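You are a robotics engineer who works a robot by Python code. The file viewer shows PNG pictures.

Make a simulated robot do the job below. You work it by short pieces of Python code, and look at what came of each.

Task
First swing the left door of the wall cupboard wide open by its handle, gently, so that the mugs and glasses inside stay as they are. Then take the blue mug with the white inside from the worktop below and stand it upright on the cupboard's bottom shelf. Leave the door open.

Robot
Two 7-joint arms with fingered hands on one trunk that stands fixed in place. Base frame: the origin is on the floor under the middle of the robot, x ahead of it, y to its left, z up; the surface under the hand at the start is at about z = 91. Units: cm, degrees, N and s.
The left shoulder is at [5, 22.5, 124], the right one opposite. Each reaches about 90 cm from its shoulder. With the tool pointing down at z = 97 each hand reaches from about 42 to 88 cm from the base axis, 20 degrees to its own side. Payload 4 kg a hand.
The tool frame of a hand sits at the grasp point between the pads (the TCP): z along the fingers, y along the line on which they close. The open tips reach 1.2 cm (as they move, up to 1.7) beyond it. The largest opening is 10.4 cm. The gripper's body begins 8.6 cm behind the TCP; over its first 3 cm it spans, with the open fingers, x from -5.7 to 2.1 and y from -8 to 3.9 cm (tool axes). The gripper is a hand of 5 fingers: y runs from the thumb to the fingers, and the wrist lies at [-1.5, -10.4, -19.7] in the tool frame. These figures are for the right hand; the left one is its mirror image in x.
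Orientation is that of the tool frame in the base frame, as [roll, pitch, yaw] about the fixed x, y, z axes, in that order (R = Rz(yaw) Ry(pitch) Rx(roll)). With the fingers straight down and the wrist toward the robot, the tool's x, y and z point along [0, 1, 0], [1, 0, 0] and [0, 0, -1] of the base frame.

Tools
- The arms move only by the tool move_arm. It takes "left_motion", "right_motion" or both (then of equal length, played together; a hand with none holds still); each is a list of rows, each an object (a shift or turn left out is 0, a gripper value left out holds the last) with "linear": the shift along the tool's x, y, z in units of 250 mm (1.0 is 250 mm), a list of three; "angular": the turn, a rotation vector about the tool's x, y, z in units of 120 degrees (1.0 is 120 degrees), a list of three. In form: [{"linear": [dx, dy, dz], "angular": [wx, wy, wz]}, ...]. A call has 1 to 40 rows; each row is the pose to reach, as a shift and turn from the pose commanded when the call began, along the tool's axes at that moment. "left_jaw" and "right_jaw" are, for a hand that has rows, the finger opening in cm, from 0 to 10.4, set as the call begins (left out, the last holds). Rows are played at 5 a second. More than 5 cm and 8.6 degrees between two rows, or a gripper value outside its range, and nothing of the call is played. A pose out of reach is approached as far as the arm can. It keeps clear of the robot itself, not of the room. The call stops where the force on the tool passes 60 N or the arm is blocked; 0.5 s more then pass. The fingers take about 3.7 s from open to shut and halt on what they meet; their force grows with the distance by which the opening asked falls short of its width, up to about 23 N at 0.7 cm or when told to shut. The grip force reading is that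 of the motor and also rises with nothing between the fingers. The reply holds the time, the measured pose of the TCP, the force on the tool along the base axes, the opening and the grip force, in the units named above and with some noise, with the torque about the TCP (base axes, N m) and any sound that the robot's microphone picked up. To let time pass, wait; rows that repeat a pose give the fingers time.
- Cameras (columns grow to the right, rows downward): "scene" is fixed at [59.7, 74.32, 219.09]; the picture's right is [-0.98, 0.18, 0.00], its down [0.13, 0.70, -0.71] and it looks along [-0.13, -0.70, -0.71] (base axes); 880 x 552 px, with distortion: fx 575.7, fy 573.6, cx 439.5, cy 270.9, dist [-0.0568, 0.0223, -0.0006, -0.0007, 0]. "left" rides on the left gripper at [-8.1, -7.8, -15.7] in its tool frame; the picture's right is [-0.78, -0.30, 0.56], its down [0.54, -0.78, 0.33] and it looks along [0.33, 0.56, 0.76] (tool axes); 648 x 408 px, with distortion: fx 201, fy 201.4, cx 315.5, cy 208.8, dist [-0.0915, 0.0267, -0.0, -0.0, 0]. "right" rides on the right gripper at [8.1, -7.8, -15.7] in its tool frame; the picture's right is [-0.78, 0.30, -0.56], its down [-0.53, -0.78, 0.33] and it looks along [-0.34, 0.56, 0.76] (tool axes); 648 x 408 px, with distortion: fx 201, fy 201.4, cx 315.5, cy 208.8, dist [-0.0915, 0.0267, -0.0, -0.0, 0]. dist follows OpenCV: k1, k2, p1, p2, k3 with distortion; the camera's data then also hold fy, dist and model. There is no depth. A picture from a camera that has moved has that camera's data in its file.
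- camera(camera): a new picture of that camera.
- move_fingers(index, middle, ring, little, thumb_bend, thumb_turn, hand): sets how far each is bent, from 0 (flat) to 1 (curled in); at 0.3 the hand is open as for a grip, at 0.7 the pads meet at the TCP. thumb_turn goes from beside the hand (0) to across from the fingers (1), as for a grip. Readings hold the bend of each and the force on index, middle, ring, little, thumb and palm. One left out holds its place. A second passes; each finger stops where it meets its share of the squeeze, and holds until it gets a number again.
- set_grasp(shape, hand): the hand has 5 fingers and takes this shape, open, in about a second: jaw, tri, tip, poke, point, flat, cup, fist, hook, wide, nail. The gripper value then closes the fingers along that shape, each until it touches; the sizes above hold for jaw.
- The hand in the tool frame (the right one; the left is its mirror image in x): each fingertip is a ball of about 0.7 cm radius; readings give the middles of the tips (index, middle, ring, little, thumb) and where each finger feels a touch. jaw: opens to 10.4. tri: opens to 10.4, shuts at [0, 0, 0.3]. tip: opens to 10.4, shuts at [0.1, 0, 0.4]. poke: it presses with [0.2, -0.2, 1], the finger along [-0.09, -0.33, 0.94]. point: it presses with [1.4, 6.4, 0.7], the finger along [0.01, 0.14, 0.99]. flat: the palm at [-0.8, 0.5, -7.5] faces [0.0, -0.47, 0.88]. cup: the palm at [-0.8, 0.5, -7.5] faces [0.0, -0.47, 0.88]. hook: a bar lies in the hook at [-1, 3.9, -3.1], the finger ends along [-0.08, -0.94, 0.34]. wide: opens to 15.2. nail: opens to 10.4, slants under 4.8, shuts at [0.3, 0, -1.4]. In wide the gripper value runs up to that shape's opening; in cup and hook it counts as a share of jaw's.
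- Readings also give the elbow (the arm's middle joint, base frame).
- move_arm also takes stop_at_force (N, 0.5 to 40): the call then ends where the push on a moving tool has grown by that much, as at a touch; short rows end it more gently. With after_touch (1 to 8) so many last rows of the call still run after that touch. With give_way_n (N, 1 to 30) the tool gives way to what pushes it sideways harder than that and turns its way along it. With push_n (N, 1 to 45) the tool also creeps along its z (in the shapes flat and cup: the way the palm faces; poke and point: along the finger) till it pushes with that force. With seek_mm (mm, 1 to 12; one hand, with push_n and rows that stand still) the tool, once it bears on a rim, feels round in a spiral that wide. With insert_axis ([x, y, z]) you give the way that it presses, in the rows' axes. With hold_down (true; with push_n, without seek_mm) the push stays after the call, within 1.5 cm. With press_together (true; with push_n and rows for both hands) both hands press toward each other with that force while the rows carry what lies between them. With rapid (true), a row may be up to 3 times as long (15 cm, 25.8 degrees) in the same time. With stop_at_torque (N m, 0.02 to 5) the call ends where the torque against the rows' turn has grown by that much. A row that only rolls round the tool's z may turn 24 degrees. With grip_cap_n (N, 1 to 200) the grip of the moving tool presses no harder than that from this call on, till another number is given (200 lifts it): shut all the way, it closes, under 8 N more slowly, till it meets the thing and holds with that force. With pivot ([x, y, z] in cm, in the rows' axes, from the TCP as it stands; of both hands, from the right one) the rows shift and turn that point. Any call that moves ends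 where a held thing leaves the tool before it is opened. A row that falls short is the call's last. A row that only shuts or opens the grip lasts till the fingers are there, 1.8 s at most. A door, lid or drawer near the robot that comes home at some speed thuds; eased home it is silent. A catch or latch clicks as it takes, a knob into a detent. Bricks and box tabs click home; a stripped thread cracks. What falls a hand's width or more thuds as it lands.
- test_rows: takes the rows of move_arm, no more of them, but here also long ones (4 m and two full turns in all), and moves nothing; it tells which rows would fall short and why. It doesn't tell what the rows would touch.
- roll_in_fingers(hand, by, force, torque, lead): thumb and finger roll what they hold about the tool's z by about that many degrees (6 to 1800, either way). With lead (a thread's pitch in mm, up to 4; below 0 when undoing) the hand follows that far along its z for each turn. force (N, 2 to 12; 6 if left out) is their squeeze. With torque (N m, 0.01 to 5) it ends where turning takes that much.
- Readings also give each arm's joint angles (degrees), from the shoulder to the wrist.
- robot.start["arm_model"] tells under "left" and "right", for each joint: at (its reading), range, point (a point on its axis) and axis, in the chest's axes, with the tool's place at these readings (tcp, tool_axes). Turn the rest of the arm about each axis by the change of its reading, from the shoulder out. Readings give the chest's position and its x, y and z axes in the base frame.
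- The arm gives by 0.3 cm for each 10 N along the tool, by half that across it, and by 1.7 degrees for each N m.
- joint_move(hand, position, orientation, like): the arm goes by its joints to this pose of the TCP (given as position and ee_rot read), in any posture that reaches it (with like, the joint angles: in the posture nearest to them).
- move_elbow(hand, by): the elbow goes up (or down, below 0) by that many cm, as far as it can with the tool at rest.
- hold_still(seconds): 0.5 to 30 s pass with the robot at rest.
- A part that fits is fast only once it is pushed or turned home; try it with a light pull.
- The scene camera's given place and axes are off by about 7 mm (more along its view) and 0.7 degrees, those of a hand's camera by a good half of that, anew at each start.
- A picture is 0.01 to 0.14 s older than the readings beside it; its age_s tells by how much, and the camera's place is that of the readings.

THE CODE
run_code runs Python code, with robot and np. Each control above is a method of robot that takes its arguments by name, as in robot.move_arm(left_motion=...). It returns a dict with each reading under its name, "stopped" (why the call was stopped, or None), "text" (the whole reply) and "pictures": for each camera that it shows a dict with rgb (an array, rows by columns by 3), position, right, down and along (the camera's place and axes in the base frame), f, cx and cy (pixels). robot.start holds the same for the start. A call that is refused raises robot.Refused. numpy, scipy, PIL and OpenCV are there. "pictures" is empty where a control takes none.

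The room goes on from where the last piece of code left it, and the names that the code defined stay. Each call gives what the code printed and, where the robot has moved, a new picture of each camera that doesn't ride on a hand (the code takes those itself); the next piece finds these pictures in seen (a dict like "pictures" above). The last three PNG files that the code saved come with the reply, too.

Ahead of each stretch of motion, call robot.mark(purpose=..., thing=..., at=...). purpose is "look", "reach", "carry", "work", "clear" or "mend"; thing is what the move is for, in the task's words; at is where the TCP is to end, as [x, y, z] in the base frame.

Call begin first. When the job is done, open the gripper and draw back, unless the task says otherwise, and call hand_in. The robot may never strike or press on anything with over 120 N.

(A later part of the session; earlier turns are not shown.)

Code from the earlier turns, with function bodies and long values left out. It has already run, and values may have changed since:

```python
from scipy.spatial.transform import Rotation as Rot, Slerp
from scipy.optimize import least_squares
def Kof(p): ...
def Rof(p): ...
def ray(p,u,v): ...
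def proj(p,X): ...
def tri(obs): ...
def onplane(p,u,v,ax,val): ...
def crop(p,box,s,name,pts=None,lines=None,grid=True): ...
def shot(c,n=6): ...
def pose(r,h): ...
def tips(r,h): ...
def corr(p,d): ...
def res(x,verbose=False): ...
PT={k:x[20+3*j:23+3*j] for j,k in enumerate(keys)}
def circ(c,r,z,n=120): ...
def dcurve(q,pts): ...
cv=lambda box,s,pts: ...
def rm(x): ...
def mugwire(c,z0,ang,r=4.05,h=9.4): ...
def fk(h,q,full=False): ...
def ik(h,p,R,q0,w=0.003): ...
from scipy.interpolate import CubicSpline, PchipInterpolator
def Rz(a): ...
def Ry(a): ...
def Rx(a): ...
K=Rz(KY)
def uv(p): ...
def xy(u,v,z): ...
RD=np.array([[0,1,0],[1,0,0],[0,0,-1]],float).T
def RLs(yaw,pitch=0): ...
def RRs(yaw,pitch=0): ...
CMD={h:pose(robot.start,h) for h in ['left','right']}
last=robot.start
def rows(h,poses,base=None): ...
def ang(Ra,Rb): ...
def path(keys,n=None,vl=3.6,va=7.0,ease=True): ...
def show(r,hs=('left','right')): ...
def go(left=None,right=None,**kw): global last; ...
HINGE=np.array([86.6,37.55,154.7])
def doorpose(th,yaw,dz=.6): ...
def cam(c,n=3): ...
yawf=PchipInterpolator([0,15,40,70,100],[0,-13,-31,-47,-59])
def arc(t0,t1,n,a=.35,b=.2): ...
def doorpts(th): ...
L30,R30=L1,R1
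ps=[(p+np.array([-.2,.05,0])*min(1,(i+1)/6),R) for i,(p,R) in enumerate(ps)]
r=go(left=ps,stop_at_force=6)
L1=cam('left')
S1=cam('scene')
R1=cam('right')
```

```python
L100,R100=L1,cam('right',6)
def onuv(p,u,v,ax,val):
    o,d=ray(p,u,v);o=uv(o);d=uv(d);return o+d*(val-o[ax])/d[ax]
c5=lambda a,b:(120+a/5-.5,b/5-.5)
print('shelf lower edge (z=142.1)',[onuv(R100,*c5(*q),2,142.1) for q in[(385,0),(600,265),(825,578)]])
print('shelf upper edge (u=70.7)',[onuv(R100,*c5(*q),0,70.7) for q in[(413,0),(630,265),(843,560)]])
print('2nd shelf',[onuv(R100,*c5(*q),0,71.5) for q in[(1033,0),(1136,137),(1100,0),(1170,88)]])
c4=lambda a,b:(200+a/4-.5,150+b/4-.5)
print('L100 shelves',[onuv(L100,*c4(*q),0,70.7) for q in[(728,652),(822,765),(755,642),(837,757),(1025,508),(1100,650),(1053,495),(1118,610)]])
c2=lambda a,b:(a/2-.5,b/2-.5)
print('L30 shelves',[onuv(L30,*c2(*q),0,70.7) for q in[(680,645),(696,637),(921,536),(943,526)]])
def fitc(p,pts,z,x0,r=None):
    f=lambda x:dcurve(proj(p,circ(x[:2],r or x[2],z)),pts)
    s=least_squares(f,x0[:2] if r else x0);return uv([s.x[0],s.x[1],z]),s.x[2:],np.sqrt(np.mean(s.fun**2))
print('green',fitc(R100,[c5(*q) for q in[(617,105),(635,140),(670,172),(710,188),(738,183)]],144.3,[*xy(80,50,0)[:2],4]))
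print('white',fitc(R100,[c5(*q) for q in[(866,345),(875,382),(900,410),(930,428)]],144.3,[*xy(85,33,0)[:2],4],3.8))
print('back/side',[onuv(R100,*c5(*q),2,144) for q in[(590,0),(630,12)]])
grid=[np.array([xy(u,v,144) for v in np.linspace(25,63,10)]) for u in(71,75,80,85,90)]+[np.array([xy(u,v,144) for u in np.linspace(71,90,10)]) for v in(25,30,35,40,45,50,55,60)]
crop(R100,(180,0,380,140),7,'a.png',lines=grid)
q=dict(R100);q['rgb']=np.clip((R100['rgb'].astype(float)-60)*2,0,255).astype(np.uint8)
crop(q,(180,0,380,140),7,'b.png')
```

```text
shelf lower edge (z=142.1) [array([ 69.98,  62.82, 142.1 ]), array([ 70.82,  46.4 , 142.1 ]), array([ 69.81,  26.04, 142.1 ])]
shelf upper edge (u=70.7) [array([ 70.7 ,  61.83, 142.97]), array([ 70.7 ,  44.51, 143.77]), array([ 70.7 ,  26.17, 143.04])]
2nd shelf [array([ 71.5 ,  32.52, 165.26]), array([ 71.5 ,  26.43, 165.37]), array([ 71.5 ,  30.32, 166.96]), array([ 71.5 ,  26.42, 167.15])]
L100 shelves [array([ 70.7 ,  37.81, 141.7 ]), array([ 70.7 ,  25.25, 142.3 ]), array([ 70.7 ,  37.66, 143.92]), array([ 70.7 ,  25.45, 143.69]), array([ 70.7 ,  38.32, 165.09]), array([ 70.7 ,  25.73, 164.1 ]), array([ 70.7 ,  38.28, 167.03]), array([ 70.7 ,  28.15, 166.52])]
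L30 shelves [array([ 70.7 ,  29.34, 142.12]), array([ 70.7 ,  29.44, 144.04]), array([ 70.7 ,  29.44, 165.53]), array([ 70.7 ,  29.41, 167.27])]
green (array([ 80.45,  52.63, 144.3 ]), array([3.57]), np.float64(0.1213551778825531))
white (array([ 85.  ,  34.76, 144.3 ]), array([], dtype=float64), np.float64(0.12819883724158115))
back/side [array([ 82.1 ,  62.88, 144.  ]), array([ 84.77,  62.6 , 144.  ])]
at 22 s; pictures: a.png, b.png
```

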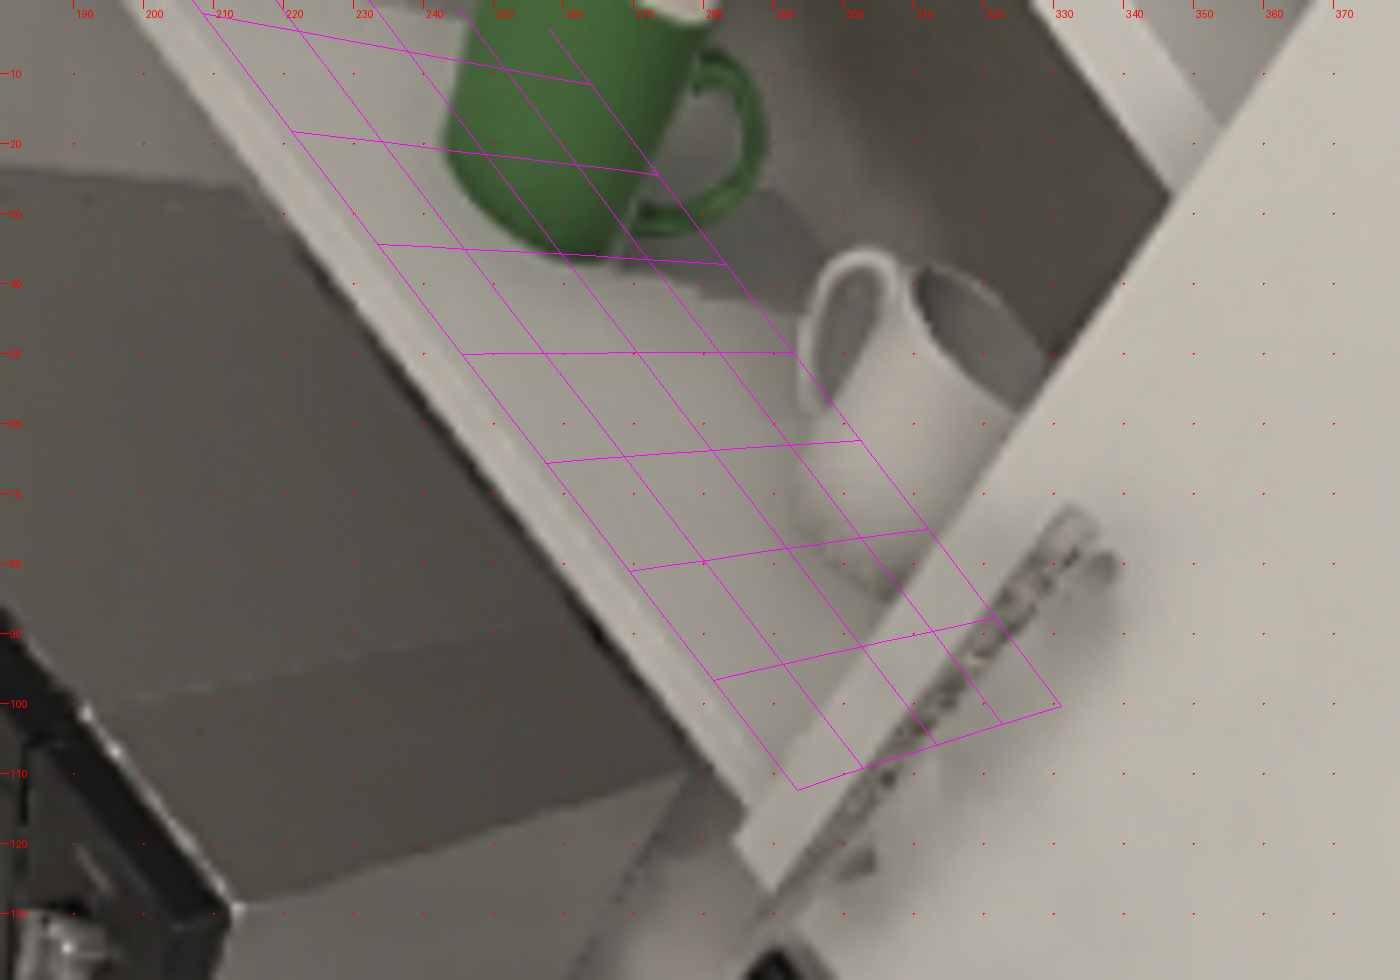

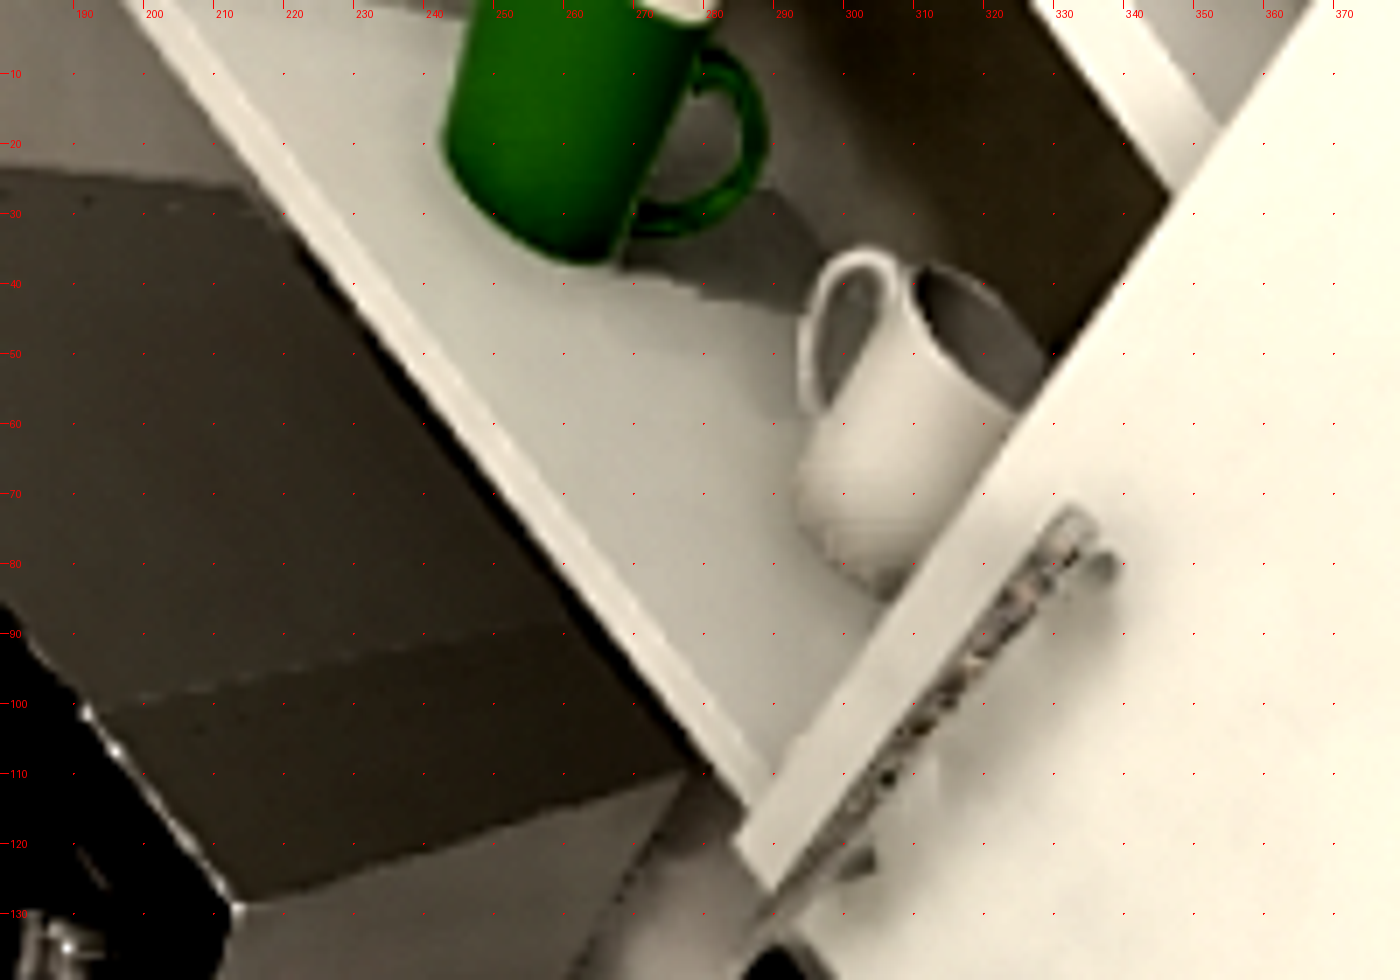

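```python
def handsph(h,w):
    yt=w/2+.72;f=w/10.4;S=[]
    def seg(a,b,ra,rb,n=4):
        for t in np.linspace(0,1,n): S.append([*(np.array(a)*(1-t)+np.array(b)*t),ra*(1-t)+rb*t])
    for x,xm,zt,e in[(.6,1.2,.35,0),(-1.1,-1.1,.35,.7),(-2.8,-3,0,.5),(-4.3,-4.7,-1.5,0)]:
        tip=(x,yt,zt);dip=(x,yt+1.4-1.3*f+e*.7,zt-1.4);pip=((x+xm)/2,3.5+2*f+e,zt-3.7);mcp=(xm,3.6,-7.1)
        seg(tip,dip,.75,.85,3);seg(dip,pip,.85,.95,3);seg(pip,mcp,.95,1.15);seg(mcp,(xm*.7-.4,-3.5,-11.5),1.3,1.6,5)
    seg((0,-yt,.3),(0,-yt-.8+.8*f,-1.8),.8,.95,3);seg((0,-yt-.8+.8*f,-1.8),(0,-3.2-2.3*f,-4.6),.95,1.2,3);seg((0,-3.2-2.3*f,-4.6),(0,-3.3,-9.5),1.3,1.6)
    seg((-1.5,-5.5,-13.2),(-1.5,-10.4,-19.7),3.7,4.7);seg((8.6,-8.4,-16.5),(2,-8,-16),2.2,1.2)
    S=np.array(S)
    if h=='left': S[:,0]*=-1
    return S
def dbox(P,lo,hi):
    d=np.maximum(np.array(lo)-P,P-np.array(hi));return np.linalg.norm(np.maximum(d,0),axis=1)+np.minimum(d.max(1),0)
def dcyl(P,c,r,z0,z1):
    d=np.stack([np.linalg.norm(P[:,:2]-np.array(c)[:2],axis=1)-r,np.maximum(z0-P[:,2],P[:,2]-z1)],1)
    return np.linalg.norm(np.maximum(d,0),axis=1)+np.minimum(d.max(1),0)
TH=100
def todoor(P): return ((P-HINGE+[.3,0,0])@Rz(-TH)+HINGE)@K
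OB={'Ldoor':lambda P:dbox(todoor(P),[68.7,25.3,142],[70.6,64.8,215]),
'Lbar':lambda P:dcyl(todoor(P),[64.85,29.9],.6,144.4,161.2),
'Rdoor':lambda P:dbox(P@K,[68.7,-14.5,142],[70.6,25.3,215]),
'Rbar':lambda P:dcyl(P@K,[64.85,20.75],.6,144.4,161.2),
'shelf':lambda P:dbox(P@K,[70.5,-14.5,142],[101,64.8,143.9]),
'shelf2':lambda P:dbox(P@K,[70.5,-14.5,165.2],[101,64.8,167.1]),
'top':lambda P:dbox(P@K,[40,-200,0],[101,110,91]),
'mw':lambda P:dbox(P@K,[58.5,42,91],[101,92,118.5]),
'kettle':lambda P:np.minimum.reduce([dcyl(P,[81.5,-7],9.5,91,116),dcyl(P,[77.5,-18.5],2.5,95,113),dcyl(P,[70.7,-10],1.8,93,96)]),
'jar':lambda P:dcyl(P,[50.2,-22.9],3.3,91,97.5),
'roll':lambda P:dcyl(P,[74,-61],6.5,91,120)}
def clear(h,ps,w,extra=None,ob=None):
    S=handsph(h,w)
    if extra is not None: S=np.vstack([S,extra])
    out={}
    for k,f in (ob or OB).items():
        d=[(f(p+S[:,:3]@R.T)-S[:,3]).min() for p,R in ps];i=int(np.argmin(d))
        if d[i]<8: out[k]=(round(float(d[i]),1),i)
    return out
def simq(h,ps,step=3):
    q=np.array(last[h+'_joint angles'])
    for i,(p,R) in enumerate(ps):
        q,e=ik(h,p,R,q)
        if i%step==step-1 or i==len(ps)-1: print(i,p.round(1),q.round(0),round(e,2),fk(h,q,True)[2][3].round(0))
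M0=np.array([69.4,-34.9,91.05]);SH=xy(76.3,41.3,143.85);EX=np.array([56.,-2,91.05])
print('right to shelf:',robot.test_rows(right_motion=rows('right',[(SH+[0,0,6.5],RRs(52,0))]))['text'][:230])
p0,R0=CMD['left']
kl=[CMD['left'],(p0-R0[:,2]*1.6,R0),(p0-R0[:,2]*3.2+[-.3,0,0],RLs(-58)),(np.array([50,63.3,152.5]),RLs(-52)),(np.array([44.5,56,140]),RLs(-45,2)),(np.array([48,36,119]),RLs(-40,6)),(np.array([47,17,105]),RLs(-40,8))]
pl=path(kl);n=len(pl);print(n)
print('left to mug:',robot.test_rows(left_motion=rows('left',pl+[(M0+[0,0,6.5],RLs(-70,8))]))['text'][:230])
def RT(g): return Rz(g)@RD
GR=(M0+[0,0,7.5]+RT(-5)[:,0]*.2,RT(-5))
pr=path([CMD['right'],(np.array([53,-23.5,127]),RT(-2)),(GR[0]+[-1,.5,7.5],GR[1])],n=n)
print(robot.test_rows(left_motion=rows('left',pl),right_motion=rows('right',pr))['text'])
print(clear('left',pl,2.8),clear('right',pr,10.4))
print([clear('left',[q],2.8) for q in pl[:14]])
simq('left',pl);simq('right',pr)
```

```text
right to shelf: right hand would fall short: row 1 (row 1: the arm is stretched; short by 3.5 cm and 6.0 degrees; no clear posture reaches the last pose from here)
right fingertips at the last pose, as now bent (base frame): [[90.5, 9.6, 151.0], 
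27
left to mug: left hand would fall short: row 28 (row 28: the arm would meet the robot's body; short by 3.5 cm and 2.0 degrees; no clear posture reaches the last pose from here)
left fingertips at the last pose, as now bent (base frame): [[69.8
every row is in reach
left fingertips at the last pose, as now bent (base frame): [[47.5, 17.0, 105.5], [47.3, 17.2, 104.0], [47.1, 17.8, 102.2], [45.9, 18.6, 100.9], [46.6, 16.1, 105.0]]
right fingertips at the last pose, as now bent (base frame): [[74.3, -34.2, 105.8], [74.3, -35.9, 105.7], [74.1, -37.6, 106.1], [73.8, -39.1, 108.0], [62.6, -33.8, 105.9]]
{'Ldoor': (1.3, 0), 'Lbar': (0.5, 0)} {}
[{'Ldoor': (1.3, 0), 'Lbar': (0.5, 0)}, {'Ldoor': (2.0, 0), 'Lbar': (1.0, 0)}, {'Ldoor': (2.5, 0), 'Lbar': (2.5, 0)}, {'Ldoor': (3.2, 0), 'Lbar': (4.6, 0)}, {'Ldoor': (4.9, 0), 'Lbar': (7.1, 0)}, {'Ldoor': (6.3, 0)}, {'Ldoor': (6.3, 0)}, {'Ldoor': (5.7, 0)}, {'Ldoor': (5.0, 0)}, {'Ldoor': (4.9, 0)}, {'Ldoor': (6.6, 0)}, {}, {}, {}]
2 [ 55.8  61.2 154.6] [122.  67. -68.  38. 122. -68.  44.] 0.0 [ 18.  54. 133.]
5 [ 47.8  62.9 150.6] [120.  87. -70.  66. 120. -60.  55.] 0.0 [  8.  57. 126.]
8 [ 44.6  57.5 141.9] [116. 106. -78.  95. 117. -43.  64.] 0.0 [ -2.  57. 121.]
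11 [ 44.9  50.5 133.3] [108. 115. -85. 116. 103. -26.  79.] 0.0 [ -7.  55. 120.]
14 [ 46.5  43.6 125.9] [ 117.  116. -105.  129.   58.  -22.  116.] 0.0 [ -7.  55. 117.]
17 [ 48.   36.4 119.3] [ 140.  117. -137.  137.   22.  -32.  138.] 0.0 [ -3.  54. 112.]
20 [ 48.2  28.5 113.1] [ 131.  102. -147.  143.  -11.  -42.  172.] 2.18 [  1.  57. 119.]
23 [ 47.4  20.7 107.6] [ 125.   95. -147.  144.  -10.  -42.  172.] 8.44 [  4.  57. 122.]
26 [ 47.  17. 105.] [ 123.   91. -147.  144.  -10.  -42.  172.] 11.47 [  6.  58. 123.]
2 [ 38.8 -11.8 158.6] [ 156.   22.  -89.   64.  111. -112.   45.] 0.0 [ 18. -34. 154.]
5 [ 41.6 -14.3 151.2] [ 151.   32.  -91.   82.  109. -105.   51.] 0.0 [ 20. -40. 151.]
8 [ 44.8 -17.  143.3] [146.  41. -93.  95. 105. -98.  55.] 0.0 [ 21. -44. 147.]
11 [ 48.3 -19.9 135.7] [139.  48. -97. 103.  98. -90.  56.] 0.0 [ 21. -47. 143.]
14 [ 52.2 -22.9 128.4] [ 133.   53. -102.  106.   90.  -83.   55.] 0.0 [ 22. -49. 139.]
17 [ 56.6 -26.1 121.4] [ 125.   55. -106.  105.   83.  -74.   53.] 0.0 [ 23. -50. 136.]
20 [ 61.5 -29.5 114.8] [ 117.   55. -110.   98.   78.  -65.   50.] 0.0 [ 25. -50. 133.]
23 [ 66.2 -32.7 108.8] [ 110.   52. -112.   87.   77.  -56.   45.] 0.0 [ 27. -49. 131.]
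26 [ 68.4 -34.2 106. ] [ 106.   50. -112.   81.   77.  -53.   43.] 0.0 [ 28. -48. 130.]
at 22 s; pictures: scene
```

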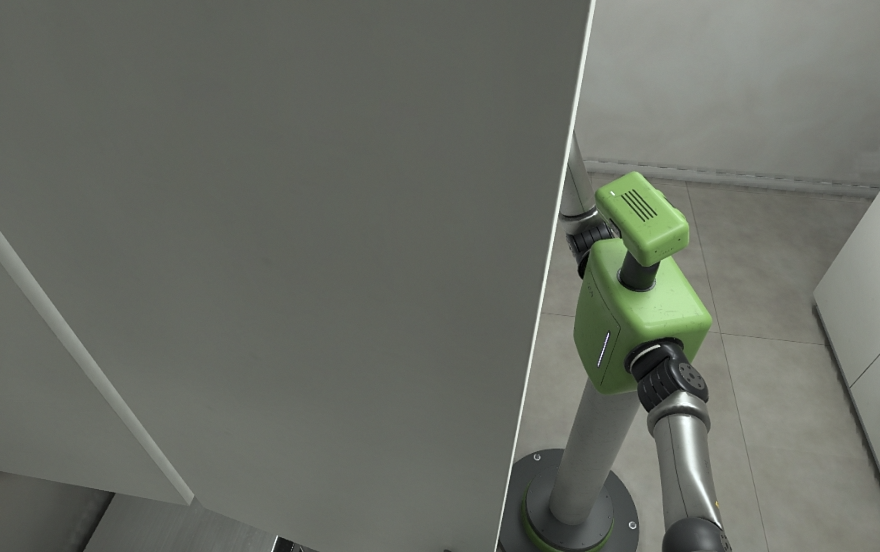

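```python
kl=[CMD['left'],(p0-R0[:,2]*1.6,R0),(p0-R0[:,2]*3.2+[-.3,0,-.3],RLs(-58)),(np.array([54.5,62.3,149]),RLs(-56)),(np.array([56,60.5,134]),RLs(-52,2)),(np.array([59,49,119]),RLs(-47,5)),(np.array([57,32,109]),RLs(-42,7)),(np.array([50,17,104]),RLs(-40,8))]
pl=path(kl);n=len(pl);print(n)
print([clear('left',[q],2.8) for q in pl])
GL=(EX+[0,0,6.5],RLs(-40,8))
rest=path([pl[-1],(GL[0]-GL[1][:,2]*9,GL[1]),GL])+path([GL,(np.array([58,6,130]),RLs(-35,8)),(xy(60,40,152.5),RLs(-30,8)),(SH+[0,0,8],RLs(-30,8))])
simq('left',pl+rest)
t=robot.test_rows(left_motion=rows('left',(pl+rest)[::-2][::-1]));print(t['text'],t.keys())
```

```text
27
[{'Ldoor': (1.3, 0), 'Lbar': (0.5, 0)}, {'Ldoor': (2.0, 0), 'Lbar': (1.1, 0)}, {'Ldoor': (2.5, 0), 'Lbar': (2.4, 0)}, {'Ldoor': (2.8, 0), 'Lbar': (3.5, 0)}, {'Ldoor': (3.0, 0), 'Lbar': (4.0, 0)}, {'Ldoor': (3.0, 0), 'Lbar': (4.1, 0)}, {'Ldoor': (3.1, 0), 'Lbar': (4.9, 0)}, {'Ldoor': (5.1, 0), 'Lbar': (6.9, 0)}, {'Ldoor': (7.6, 0)}, {}, {}, {}, {}, {}, {}, {}, {}, {}, {}, {}, {}, {}, {}, {}, {}, {}, {}]
2 [ 56.   61.2 153.9] [121.  68. -68.  40. 123. -67.  44.] 0.0 [ 17.  54. 132.]
5 [ 54.3  62.4 143.9] [107.  84. -72.  60. 136. -54.  39.] 0.0 [ 10.  57. 126.]
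8 [ 56.   60.5 133.9] [ 97.  91. -81.  73. 151. -37.  27.] 0.0 [  6.  58. 124.]
11 [ 58.   55.2 125.2] [ 98.  94. -96.  87. 164. -19.  13.] 0.0 [  5.  58. 124.]
14 [ 59.1  47.5 117.8] [ 142.   96. -147.  102.  164.   -1.    7.] 0.32 [  5.  57. 121.]
17 [ 58.6  38.6 112.1] [ 125.   86. -147.  114.  139.   26.   35.] 0.0 [  9.  57. 125.]
20 [ 56.   29.3 107.9] [ 113.   73. -147.  125.  145.   53.   32.] 0.0 [ 16.  56. 127.]
23 [ 52.1  20.9 105.1] [ 100.   58. -143.  133.  149.   76.   30.] 0.0 [ 24.  52. 126.]
26 [ 50.  17. 104.] [  94.   51. -140.  135.  151.   87.   28.] 0.0 [ 28.  49. 124.]
29 [ 48.1   8.8 100.6] [  82.   34. -133.  131.  155.  102.   26.] 0.0 [ 34.  41. 119.]
32 [51.7  0.9 98.1] [  77.   21. -125.  117.  161.  101.   25.] 0.0 [ 37.  33. 116.]
35 [56.  -1.9 98.4] [  77.   18. -121.  109.  164.   94.   23.] 0.0 [ 38.  32. 115.]
38 [ 56.   -1.  104.6] [  75.   24. -108.  116.  164.   94.   10.] 0.0 [ 36.  35. 115.]
41 [ 56.3   0.9 114.5] [ 61.  27. -77. 124. 164.  92. -18.] 0.0 [ 33.  37. 109.]
44 [ 57.2   3.9 124.8] [ 47.  13. -42. 127. 164.  92. -53.] 0.0 [ 31.  29. 102.]
47 [ 59.1   8.7 135.6] [ 54.  -4. -19. 122. 164.  96. -81.] 0.0 [ 34.  19. 105.]
50 [ 62.7  14.1 145.5] [ 70. -10.  -5. 109. 164.  96. -94.] 0.0 [ 38.  17. 114.]
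53 [ 68.8  17.2 152. ] [ 82.  -9.   2.  90. 164.  87. -96.] 0.0 [ 40.  17. 121.]
56 [ 78.1  15.8 153.1] [ 89.  -8.   3.  65. 163.  71. -90.] 0.0 [ 40.  17. 125.]
59 [ 84.9  13.4 152. ] [ 97.  -9.   2.  41. 160.  56. -83.] 0.0 [ 39.  17. 130.]
60 [ 85.8  13.  151.8] [ 99.  -9.   2.  36. 160.  53. -81.] 0.0 [ 39.  17. 131.]
every row is in reach
left fingertips at the last pose, as now bent (base frame): [[86.3, 13.1, 152.4], [86.0, 13.2, 150.8], [85.7, 13.8, 149.1], [84.4, 14.4, 147.8], [85.4, 12.0, 151.8]] dict_keys(['stopped', 'text', 'every row is in reach', 'left fingertips at the last pose, as now bent (base frame)', 'pictures'])
at 22 s; pictures: scene
```

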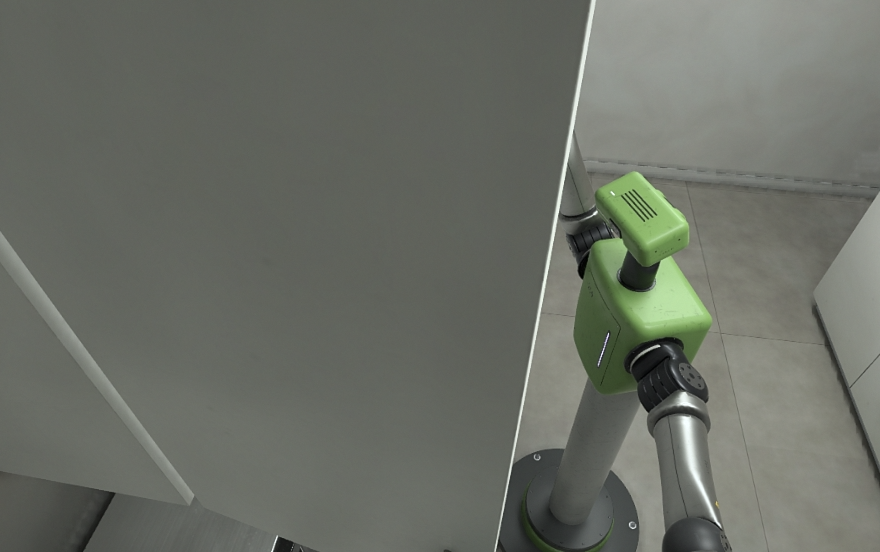

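```python
def ike(h,p,R,q0,ez,lim=False):
    def f(q):
        P,Rt,J=fk(h,q,True);return np.concatenate([P-p,Rot.from_matrix(Rt@R.T).as_rotvec()*30,[(J[3][2]-ez)*.3],(q-q0)*.001])
    s=least_squares(f,np.array(q0,float));return s.x,np.linalg.norm(s.fun[:6])
WAIT=(np.array([48,14,103.]),RLs(-40,8))
for name,ps,ezs in[('door',pl[2],[130,125]),('wait',WAIT,[108,100,94]),('grasp',GL,[108,102,97]),('mid',(np.array([58,6,130.]),RLs(-35,8)),[120,112,106]),('front',(xy(60,40,152.5),RLs(-30,8)),[135,128,122]),('shelf',(SH+[0,0,8],RLs(-30,8)),[138,134,131])]:
    for ez in ezs:
        q,e=ike('left',*ps,[60,35,-60,90,60,-50,90],ez)
        print(name,ez,q.round(0),round(e,2),fk('left',q,True)[2][3].round(0))
```

```text
door 130 [103.  60. -20.  40.  90. -79.  47.] 0.0 [ 22.  52. 130.]
door 125 [ 98.  57.  -6.  44.  81. -81.  49.] 0.65 [ 24.  52. 129.]
wait 108 [ 39.  57. -81. 136. -38. -76. 178.] 0.0 [ 18.  51. 108.]
wait 100 [ 10.  48. -48. 136. -39. -63. 160.] 0.0 [ 10.  47. 100.]
wait 94 [ -6.  33. -29. 136. -35. -50. 141.] 0.0 [ 4. 41. 94.]
grasp 108 [  62.   23. -104.  108.  -27.  -88.  189.] 0.0 [ 34.  34. 108.]
grasp 102 [ 48.  25. -88. 108. -36. -81. 177.] 0.0 [ 29.  35. 102.]
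grasp 97 [ 34.  23. -73. 108. -42. -73. 167.] 0.0 [24. 34. 97.]
mid 120 [ 81.  33. -66. 126.   9. -97. 156.] 0.0 [ 35.  40. 120.]
mid 112 [ 66.  25. -50. 126.  -0. -98. 140.] 0.0 [ 35.  36. 112.]
mid 106 [ 56.  14. -39. 126.  -9. -97. 125.] 0.0 [ 34.  30. 106.]
front 135 [110.  35. -68.  87.  36. -76. 138.] 0.0 [ 33.  41. 135.]
front 128 [ 94.  25. -41.  87.  20. -84. 122.] 0.0 [ 37.  36. 128.]
front 122 [ 84.   2.  -9.  87.  -5. -88.  95.] 0.0 [ 40.  23. 122.]
shelf 138 [113.  10. -79.  36.  40. -49. 130.] 0.0 [ 37.  26. 138.]
shelf 134 [104.   5. -46.  36.  16. -54. 118.] 0.0 [ 39.  24. 134.]
shelf 131 [ 99.  -7.  -2.  36. -17. -54. 100.] 0.04 [ 39.  18. 131.]
at 22 s; pictures: none, as the robot has not moved
```

```python
WAIT=(np.array([48,12,102.]),RLs(-40,8))
qW,e=ike('left',*WAIT,[0,35,-40,130,-40,-55,145],94);print(qW,e)
for st_ in[(np.array([52,62.8,152]),RLs(-54)),(np.array([47,63,150]),RLs(-50))]:
    qs,e=ik('left',*st_,np.array(last['left_joint angles']));print(qs)
    for s in np.linspace(0,1,13):
        q=qs+(qW-qs)*s;P,Rt,J=fk('left',q,True);print(round(s,2),P.round(1),Rt[:,2].round(2),Rt[:,0].round(2),J[3].round(0),clear('left',[(P,Rt)],2.8))
```

```text
[ -2.52  33.08 -35.39 134.23 -39.72 -53.68 145.37] 3.388312934124371e-05
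[119.13  77.78 -68.15  52.44 122.19 -63.74  48.39]
0.0 [ 52.   62.8 152. ] [ 0.59 -0.81  0.  ] [-0.  0. -1.] [ 13.  56. 129.] {'Ldoor': (3.7, 0), 'Lbar': (5.6, 0)}
0.08 [ 59.3  57.8 144.4] [ 0.59 -0.77 -0.23] [-0.23  0.12 -0.97] [ 15.  56. 128.] {'Ldoor': (1.0, 0), 'Lbar': (0.3, 0)}
0.17 [ 64.6  53.1 136. ] [ 0.56 -0.71 -0.43] [-0.4   0.22 -0.89] [ 18.  55. 127.] {'Ldoor': (-1.9, 0), 'Lbar': (1.4, 0)}
0.25 [ 68.2  48.4 127.6] [ 0.52 -0.63 -0.58] [-0.51  0.32 -0.8 ] [ 21.  54. 125.] {'Ldoor': (-1.5, 0), 'Lbar': (4.9, 0)}
0.33 [ 70.2  43.7 119.6] [ 0.48 -0.55 -0.68] [-0.56  0.4  -0.72] [ 22.  53. 122.] {'Ldoor': (4.7, 0), 'mw': (5.2, 0)}
0.42 [ 70.7  38.6 112.3] [ 0.46 -0.5  -0.73] [-0.57  0.47 -0.68] [ 23.  52. 118.] {'mw': (2.8, 0)}
0.5 [ 70.   33.2 106.2] [ 0.47 -0.47 -0.75] [-0.54  0.51 -0.66] [ 24.  50. 114.] {'mw': (1.7, 0)}
0.58 [ 68.   27.7 101.4] [ 0.5  -0.48 -0.72] [-0.49  0.53 -0.69] [ 23.  49. 110.] {'top': (7.8, 0), 'mw': (1.6, 0)}
0.67 [65.  22.4 98.2] [ 0.54 -0.52 -0.67] [-0.43  0.51 -0.74] [ 21.  48. 106.] {'top': (4.4, 0), 'mw': (2.7, 0)}
0.75 [61.1 17.7 96.8] [ 0.58 -0.57 -0.57] [-0.35  0.46 -0.82] [ 18.  46. 102.] {'top': (2.6, 0), 'mw': (5.4, 0)}
0.83 [56.8 14.2 97.1] [ 0.64 -0.62 -0.45] [-0.28  0.36 -0.89] [15. 44. 98.] {'top': (2.4, 0)}
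0.92 [52.4 12.2 99. ] [ 0.7  -0.65 -0.3 ] [-0.2   0.23 -0.95] [10. 42. 96.] {'top': (3.7, 0)}
1.0 [ 48.  12. 102.] [ 0.76 -0.64 -0.14] [-0.11  0.09 -0.99] [ 5. 41. 94.] {'top': (6.2, 0)}
[118.31  89.14 -68.86  67.74 120.54 -59.42  55.06]
0.0 [ 47.  63. 150.] [ 0.64 -0.77 -0.  ] [-0.  0. -1.] [  7.  57. 126.] {'Ldoor': (6.9, 0)}
0.08 [ 54.3  58.3 143.6] [ 0.65 -0.73 -0.23] [-0.21  0.12 -0.97] [ 10.  57. 126.] {'Ldoor': (-0.9, 0), 'Lbar': (0.9, 0)}
0.17 [ 60.   53.7 136.4] [ 0.61 -0.67 -0.42] [-0.37  0.24 -0.9 ] [ 13.  57. 126.] {'Ldoor': (-0.2, 0), 'Lbar': (2.9, 0)}
0.25 [ 64.   49.  128.9] [ 0.57 -0.59 -0.57] [-0.46  0.34 -0.82] [ 16.  56. 125.] {'Ldoor': (1.3, 0), 'Lbar': (7.1, 0)}
0.33 [ 66.6  44.1 121.6] [ 0.53 -0.53 -0.66] [-0.51  0.42 -0.75] [ 18.  55. 122.] {'Ldoor': (6.4, 0)}
0.42 [ 67.7  38.8 114.7] [ 0.51 -0.49 -0.71] [-0.51  0.49 -0.71] [ 20.  54. 119.] {'mw': (5.7, 0)}
0.5 [ 67.5  33.2 108.7] [ 0.51 -0.48 -0.72] [-0.48  0.53 -0.69] [ 21.  52. 115.] {'mw': (4.0, 0)}
0.58 [ 65.9  27.5 103.9] [ 0.52 -0.5  -0.69] [-0.43  0.55 -0.72] [ 21.  51. 111.] {'mw': (3.5, 0)}
0.67 [ 63.3  22.1 100.6] [ 0.55 -0.54 -0.64] [-0.37  0.52 -0.77] [ 20.  49. 107.] {'top': (6.7, 0), 'mw': (4.1, 0)}
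0.75 [59.8 17.5 98.8] [ 0.59 -0.6  -0.55] [-0.31  0.46 -0.83] [ 18.  47. 103.] {'top': (4.5, 0), 'mw': (6.7, 0)}
0.83 [55.9 14.  98.7] [ 0.64 -0.64 -0.43] [-0.24  0.36 -0.9 ] [15. 45. 99.] {'top': (3.8, 0)}
0.92 [51.9 12.1 99.8] [ 0.69 -0.66 -0.29] [-0.18  0.23 -0.96] [10. 43. 96.] {'top': (4.5, 0)}
1.0 [ 48.  12. 102.] [ 0.76 -0.64 -0.14] [-0.11  0.09 -0.99] [ 5. 41. 94.] {'top': (6.2, 0)}
at 22 s; pictures: none, as the robot has not moved
```

```python
kl=[CMD['left'],(p0-R0[:,2]*1.6,R0),(p0-R0[:,2]*3.2+[-.3,0,-.3],RLs(-58)),(np.array([53.5,62.3,149]),RLs(-56)),(np.array([50.5,60.5,136]),RLs(-50,0)),(np.array([50,54,124]),RLs(-44,2))]
pl=path(kl,n=23)
print([clear('left',[q],2.8) for q in pl])
q=np.array(last['left_joint angles'])
for p,R in pl: q,e=ik('left',p,R,q)
qs=q;print(qs,e)
WAIT=(np.array([47,13,104.]),RLs(-40,8))
qW,e=ike('left',*WAIT,[0,35,-40,130,-40,-55,145],93.5);print(qW,e)
for s in np.linspace(0,1,13):
    q=qs+(qW-qs)*s;P,Rt,J=fk('left',q,True);print(round(s,2),P.round(1),Rt[:,2].round(2),Rt[:,0].round(2),J[3].round(0),clear('left',[(P,Rt)],2.8))
print('--- rows with elbow lowered first')
q,e=ike('left',*pl[9],[90,60,-20,60,90,-70,50],122);print(pl[9][0],q,e)
for i,(p,R) in enumerate(pl[10:]+path([pl[-1],(np.array([52,33,110.]),RLs(-41,6)),WAIT])):
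    q,e=ik('left',p,R,q)
    if i%3==0: print(p.round(1),q.round(0),round(e,2),fk('left',q,True)[2][3].round(0))
```

```text
[{'Ldoor': (1.2, 0), 'Lbar': (0.6, 0)}, {'Ldoor': (1.6, 0), 'Lbar': (0.6, 0)}, {'Ldoor': (2.1, 0), 'Lbar': (1.3, 0)}, {'Ldoor': (2.5, 0), 'Lbar': (2.4, 0)}, {'Ldoor': (2.7, 0), 'Lbar': (3.3, 0)}, {'Ldoor': (2.8, 0), 'Lbar': (3.9, 0)}, {'Ldoor': (2.9, 0), 'Lbar': (4.3, 0)}, {'Ldoor': (3.0, 0), 'Lbar': (4.7, 0)}, {'Ldoor': (3.1, 0), 'Lbar': (5.0, 0)}, {'Ldoor': (3.2, 0), 'Lbar': (5.3, 0)}, {'Ldoor': (3.2, 0), 'Lbar': (5.8, 0)}, {'Ldoor': (3.8, 0), 'Lbar': (6.7, 0)}, {'Ldoor': (4.8, 0), 'Lbar': (7.8, 0)}, {'Ldoor': (6.1, 0)}, {'Ldoor': (7.2, 0)}, {}, {}, {}, {}, {}, {}, {}, {}]
[ 104.35  109.17 -101.1   105.31  149.87  -11.72   25.26] 8.531405758882923e-05
[ -6.12  31.08 -29.81 138.43 -35.2  -52.82 138.41] 0.00011146324870375862
0.0 [ 50.  54. 124.] [ 0.72 -0.69 -0.03] [-0.03  0.02 -1.  ] [ -4.  56. 121.] {}
0.08 [ 52.3  46.2 120.4] [ 0.57 -0.79 -0.23] [-0.13  0.2  -0.97] [ -1.  57. 123.] {}
0.17 [ 53.2  39.  115.6] [ 0.4  -0.82 -0.4 ] [-0.19  0.36 -0.92] [  3.  58. 124.] {}
0.25 [ 53.   32.5 110.5] [ 0.24 -0.81 -0.53] [-0.21  0.49 -0.85] [  7.  57. 124.] {}
0.33 [ 52.1  26.7 105.7] [ 0.12 -0.78 -0.62] [-0.2   0.59 -0.78] [ 11.  57. 122.] {}
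0.42 [ 50.8  21.5 101.7] [ 0.04 -0.74 -0.67] [-0.16  0.65 -0.74] [ 14.  56. 119.] {'top': (7.6, 0)}
0.5 [49.5 16.6 98.9] [ 0.02 -0.73 -0.68] [-0.13  0.68 -0.73] [ 16.  55. 116.] {'top': (4.8, 0)}
0.58 [48.4 12.3 97.3] [ 0.05 -0.74 -0.67] [-0.1   0.66 -0.74] [ 17.  53. 112.] {'top': (3.3, 0)}
0.67 [47.6  8.9 97.1] [ 0.12 -0.78 -0.62] [-0.09  0.61 -0.79] [ 16.  51. 107.] {'top': (2.9, 0)}
0.75 [47.4  6.7 98.1] [ 0.24 -0.81 -0.53] [-0.1   0.52 -0.85] [ 15.  49. 103.] {'top': (3.6, 0)}
0.83 [ 47.4   6.5 100. ] [ 0.39 -0.82 -0.41] [-0.12  0.39 -0.91] [12. 46. 99.] {'top': (5.1, 0)}
0.92 [ 47.5   8.6 102.1] [ 0.58 -0.77 -0.27] [-0.13  0.24 -0.96] [ 8. 43. 96.] {'top': (6.7, 0)}
1.0 [ 47.  13. 104.] [ 0.76 -0.64 -0.14] [-0.11  0.09 -0.99] [ 3. 40. 94.] {}
--- rows with elbow lowered first
[ 51.77  62.14 143.13] [ 41.96  82.43   3.2   67.24 122.31 -57.11  47.11] 0.0014656045749174952
[ 51.4  61.9 141.3] [ 30.  77.  21.  71. 114. -59.  50.] 0.0 [ 10.  57. 119.]
[ 50.5  60.5 136.1] [ 15.  67.  39.  83. 101. -60.  55.] 0.0 [ 10.  55. 112.]
[ 50.1  58.3 131.1] [  8.  58.  45.  93.  94. -58.  58.] 0.0 [  9.  53. 107.]
[ 50.   55.5 126.3] [  2.  51.  47. 101.  87. -54.  61.] 0.0 [  7.  51. 103.]
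[ 50.  54. 124.] [ -1.  48.  47. 105.  84. -52.  62.] 0.0 [  6.  49. 101.]
[ 51.   48.9 120.1] [ -3.  42.  42. 113.  74. -48.  67.] 0.0 [ 5. 47. 99.]
[ 52.1  40.5 114.1] [ -4.  30.  32. 123.  56. -45.  73.] 0.0 [ 5. 41. 94.]
[ 51.8  31.7 109.4] [ -6.  16.  22. 131.  37. -45.  75.] 0.0 [ 4. 33. 91.]
[ 49.8  22.3 106.2] [-11.   1.  10. 137.  19. -43.  73.] 0.0 [ 1. 23. 89.]
[ 47.3  14.  104.2] [-19. -13.  -3. 139.   4. -37.  69.] 0.0 [-4. 15. 91.]
at 22 s; pictures: none, as the robot has not moved
```

```python
pl=path(kl,n=24)
pr=path([CMD['right'],(np.array([53,-23.5,127]),RT(-2)),(GR[0]+[-.7,.3,7.5],GR[1])],n=24)
t=robot.test_rows(left_motion=rows('left',pl),right_motion=rows('right',pr));print(t['text'][:100],clear('right',pr,10.4))
assert t['text'].startswith('every')
robot.mark(purpose='clear',thing='handle of the left cupboard door',at=pl[-1][0].round(1).tolist())
r=go(left=[CMD['left']],left_jaw=2.8)
assert r['left_width']>2.4 and not r['stopped']
robot.mark(purpose='reach',thing='blue mug with the white inside',at=GR[0].round(1).tolist())
r=go(left=pl,right=pr)
L2=cam('left');R2=cam('right')
w=mugwire(M0,91.05,38,3.9,9.6)
crop(L2,(0,0,648,408),2,'a.png',pts=doorpts(100))
crop(R2,(0,0,648,408),2,'b.png')
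crop(R2,(220,160,400,350),6,'c.png',lines=w,pts=tips(r,'right'))
```

```text
every row is in reach
left fingertips at the last pose, as now bent (base frame): [[50.6, 54.0, 124. {'Rdoor': (8.0, 18)}
t 24.0 stopped: None
left {'position': [58.43, 57.94, 154.65], 'ee_rot': [97.2, 88.5, 37.7], 'wrist_force': [0.8, -0.7, -0.7], 'mean force': [-0.19, 0.18, 0.13], 'wrist_torque': [-0.02, 0.0, 0.02], 'width': 2.81, 'gripper_force': 0.1, 'bend': [0.6, 0.6, 0.6, 0.59, 0.59, 1.0], 'finger forces': [0.1, 0.0, 0.1, 0.0, 0.1, 0.0], 'fingertips': [[-0.66, 2.0, 0.36], [1.08, 2.11, 0.37], [2.69, 2.06, -0.01], [4.27, 2.4, -1.2], [-0.03, -2.2, 0.31]], 'joint angles': [119.3, 65.2, -67.5, 40.7, 123.9, -64.8, 43.3], 'elbow': [18.9, 53.16, 132.83]}
{"left joints allow a turn about the tool's z of": [60.0, -30.0]}
t 29.3 stopped: None
left {'position': [49.91, 53.99, 123.87], 'ee_rot': [-174.6, 88.4, 141.0], 'wrist_force': [0.1, 0.0, -0.5], 'wrist_torque': [-0.01, -0.02, 0.01], 'width': 2.87, 'gripper_force': 0.1, 'bend': [0.6, 0.6, 0.59, 0.59, 0.59, 1.0], 'finger forces': [0.1, 0.0, 0.1, 0.0, 0.0, 0.2], 'fingertips': [[-0.66, 2.0, 0.36], [1.08, 2.11, 0.37], [2.72, 2.16, -0.02], [4.27, 2.4, -1.2], [-0.03, -2.2, 0.31]], 'joint angles': [110.5, 109.5, -105.5, 105.0, 143.2, -13.2, 30.9], 'elbow': [-3.97, 55.87, 119.9]}
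right {'position': [68.82, -34.55, 106.09], 'ee_rot': [-179.8, 0.2, 85.3], 'wrist_force': [-0.3, 0.5, -0.5], 'wrist_torque': [0.01, 0.03, 0.04], 'width': 10.36, 'gripper_force': 0.1, 'bend': [0.3, 0.3, 0.3, 0.3, 0.3, 0.97], 'finger forces': [0.0, 0.0, 0.0, 0.0, 0.0, 0.0], 'fingertips': [[0.58, 5.87, 0.28], [-1.12, 5.92, 0.33], [-2.76, 5.9, 0.0], [-4.28, 5.69, -1.92], [0.04, -5.88, 0.15]], 'joint angles': [105.6, 50.2, -111.6, 79.8, 78.0, -52.6, 41.1], 'elbow': [28.26, -48.14, 130.09]}
{"left joints allow a turn about the tool's z of": [50.0, -150.0], "right joints allow a turn about the tool's z of": [110.0, -80.0]}
at 29 s; pictures: scene, a.png, b.png, c.png
```

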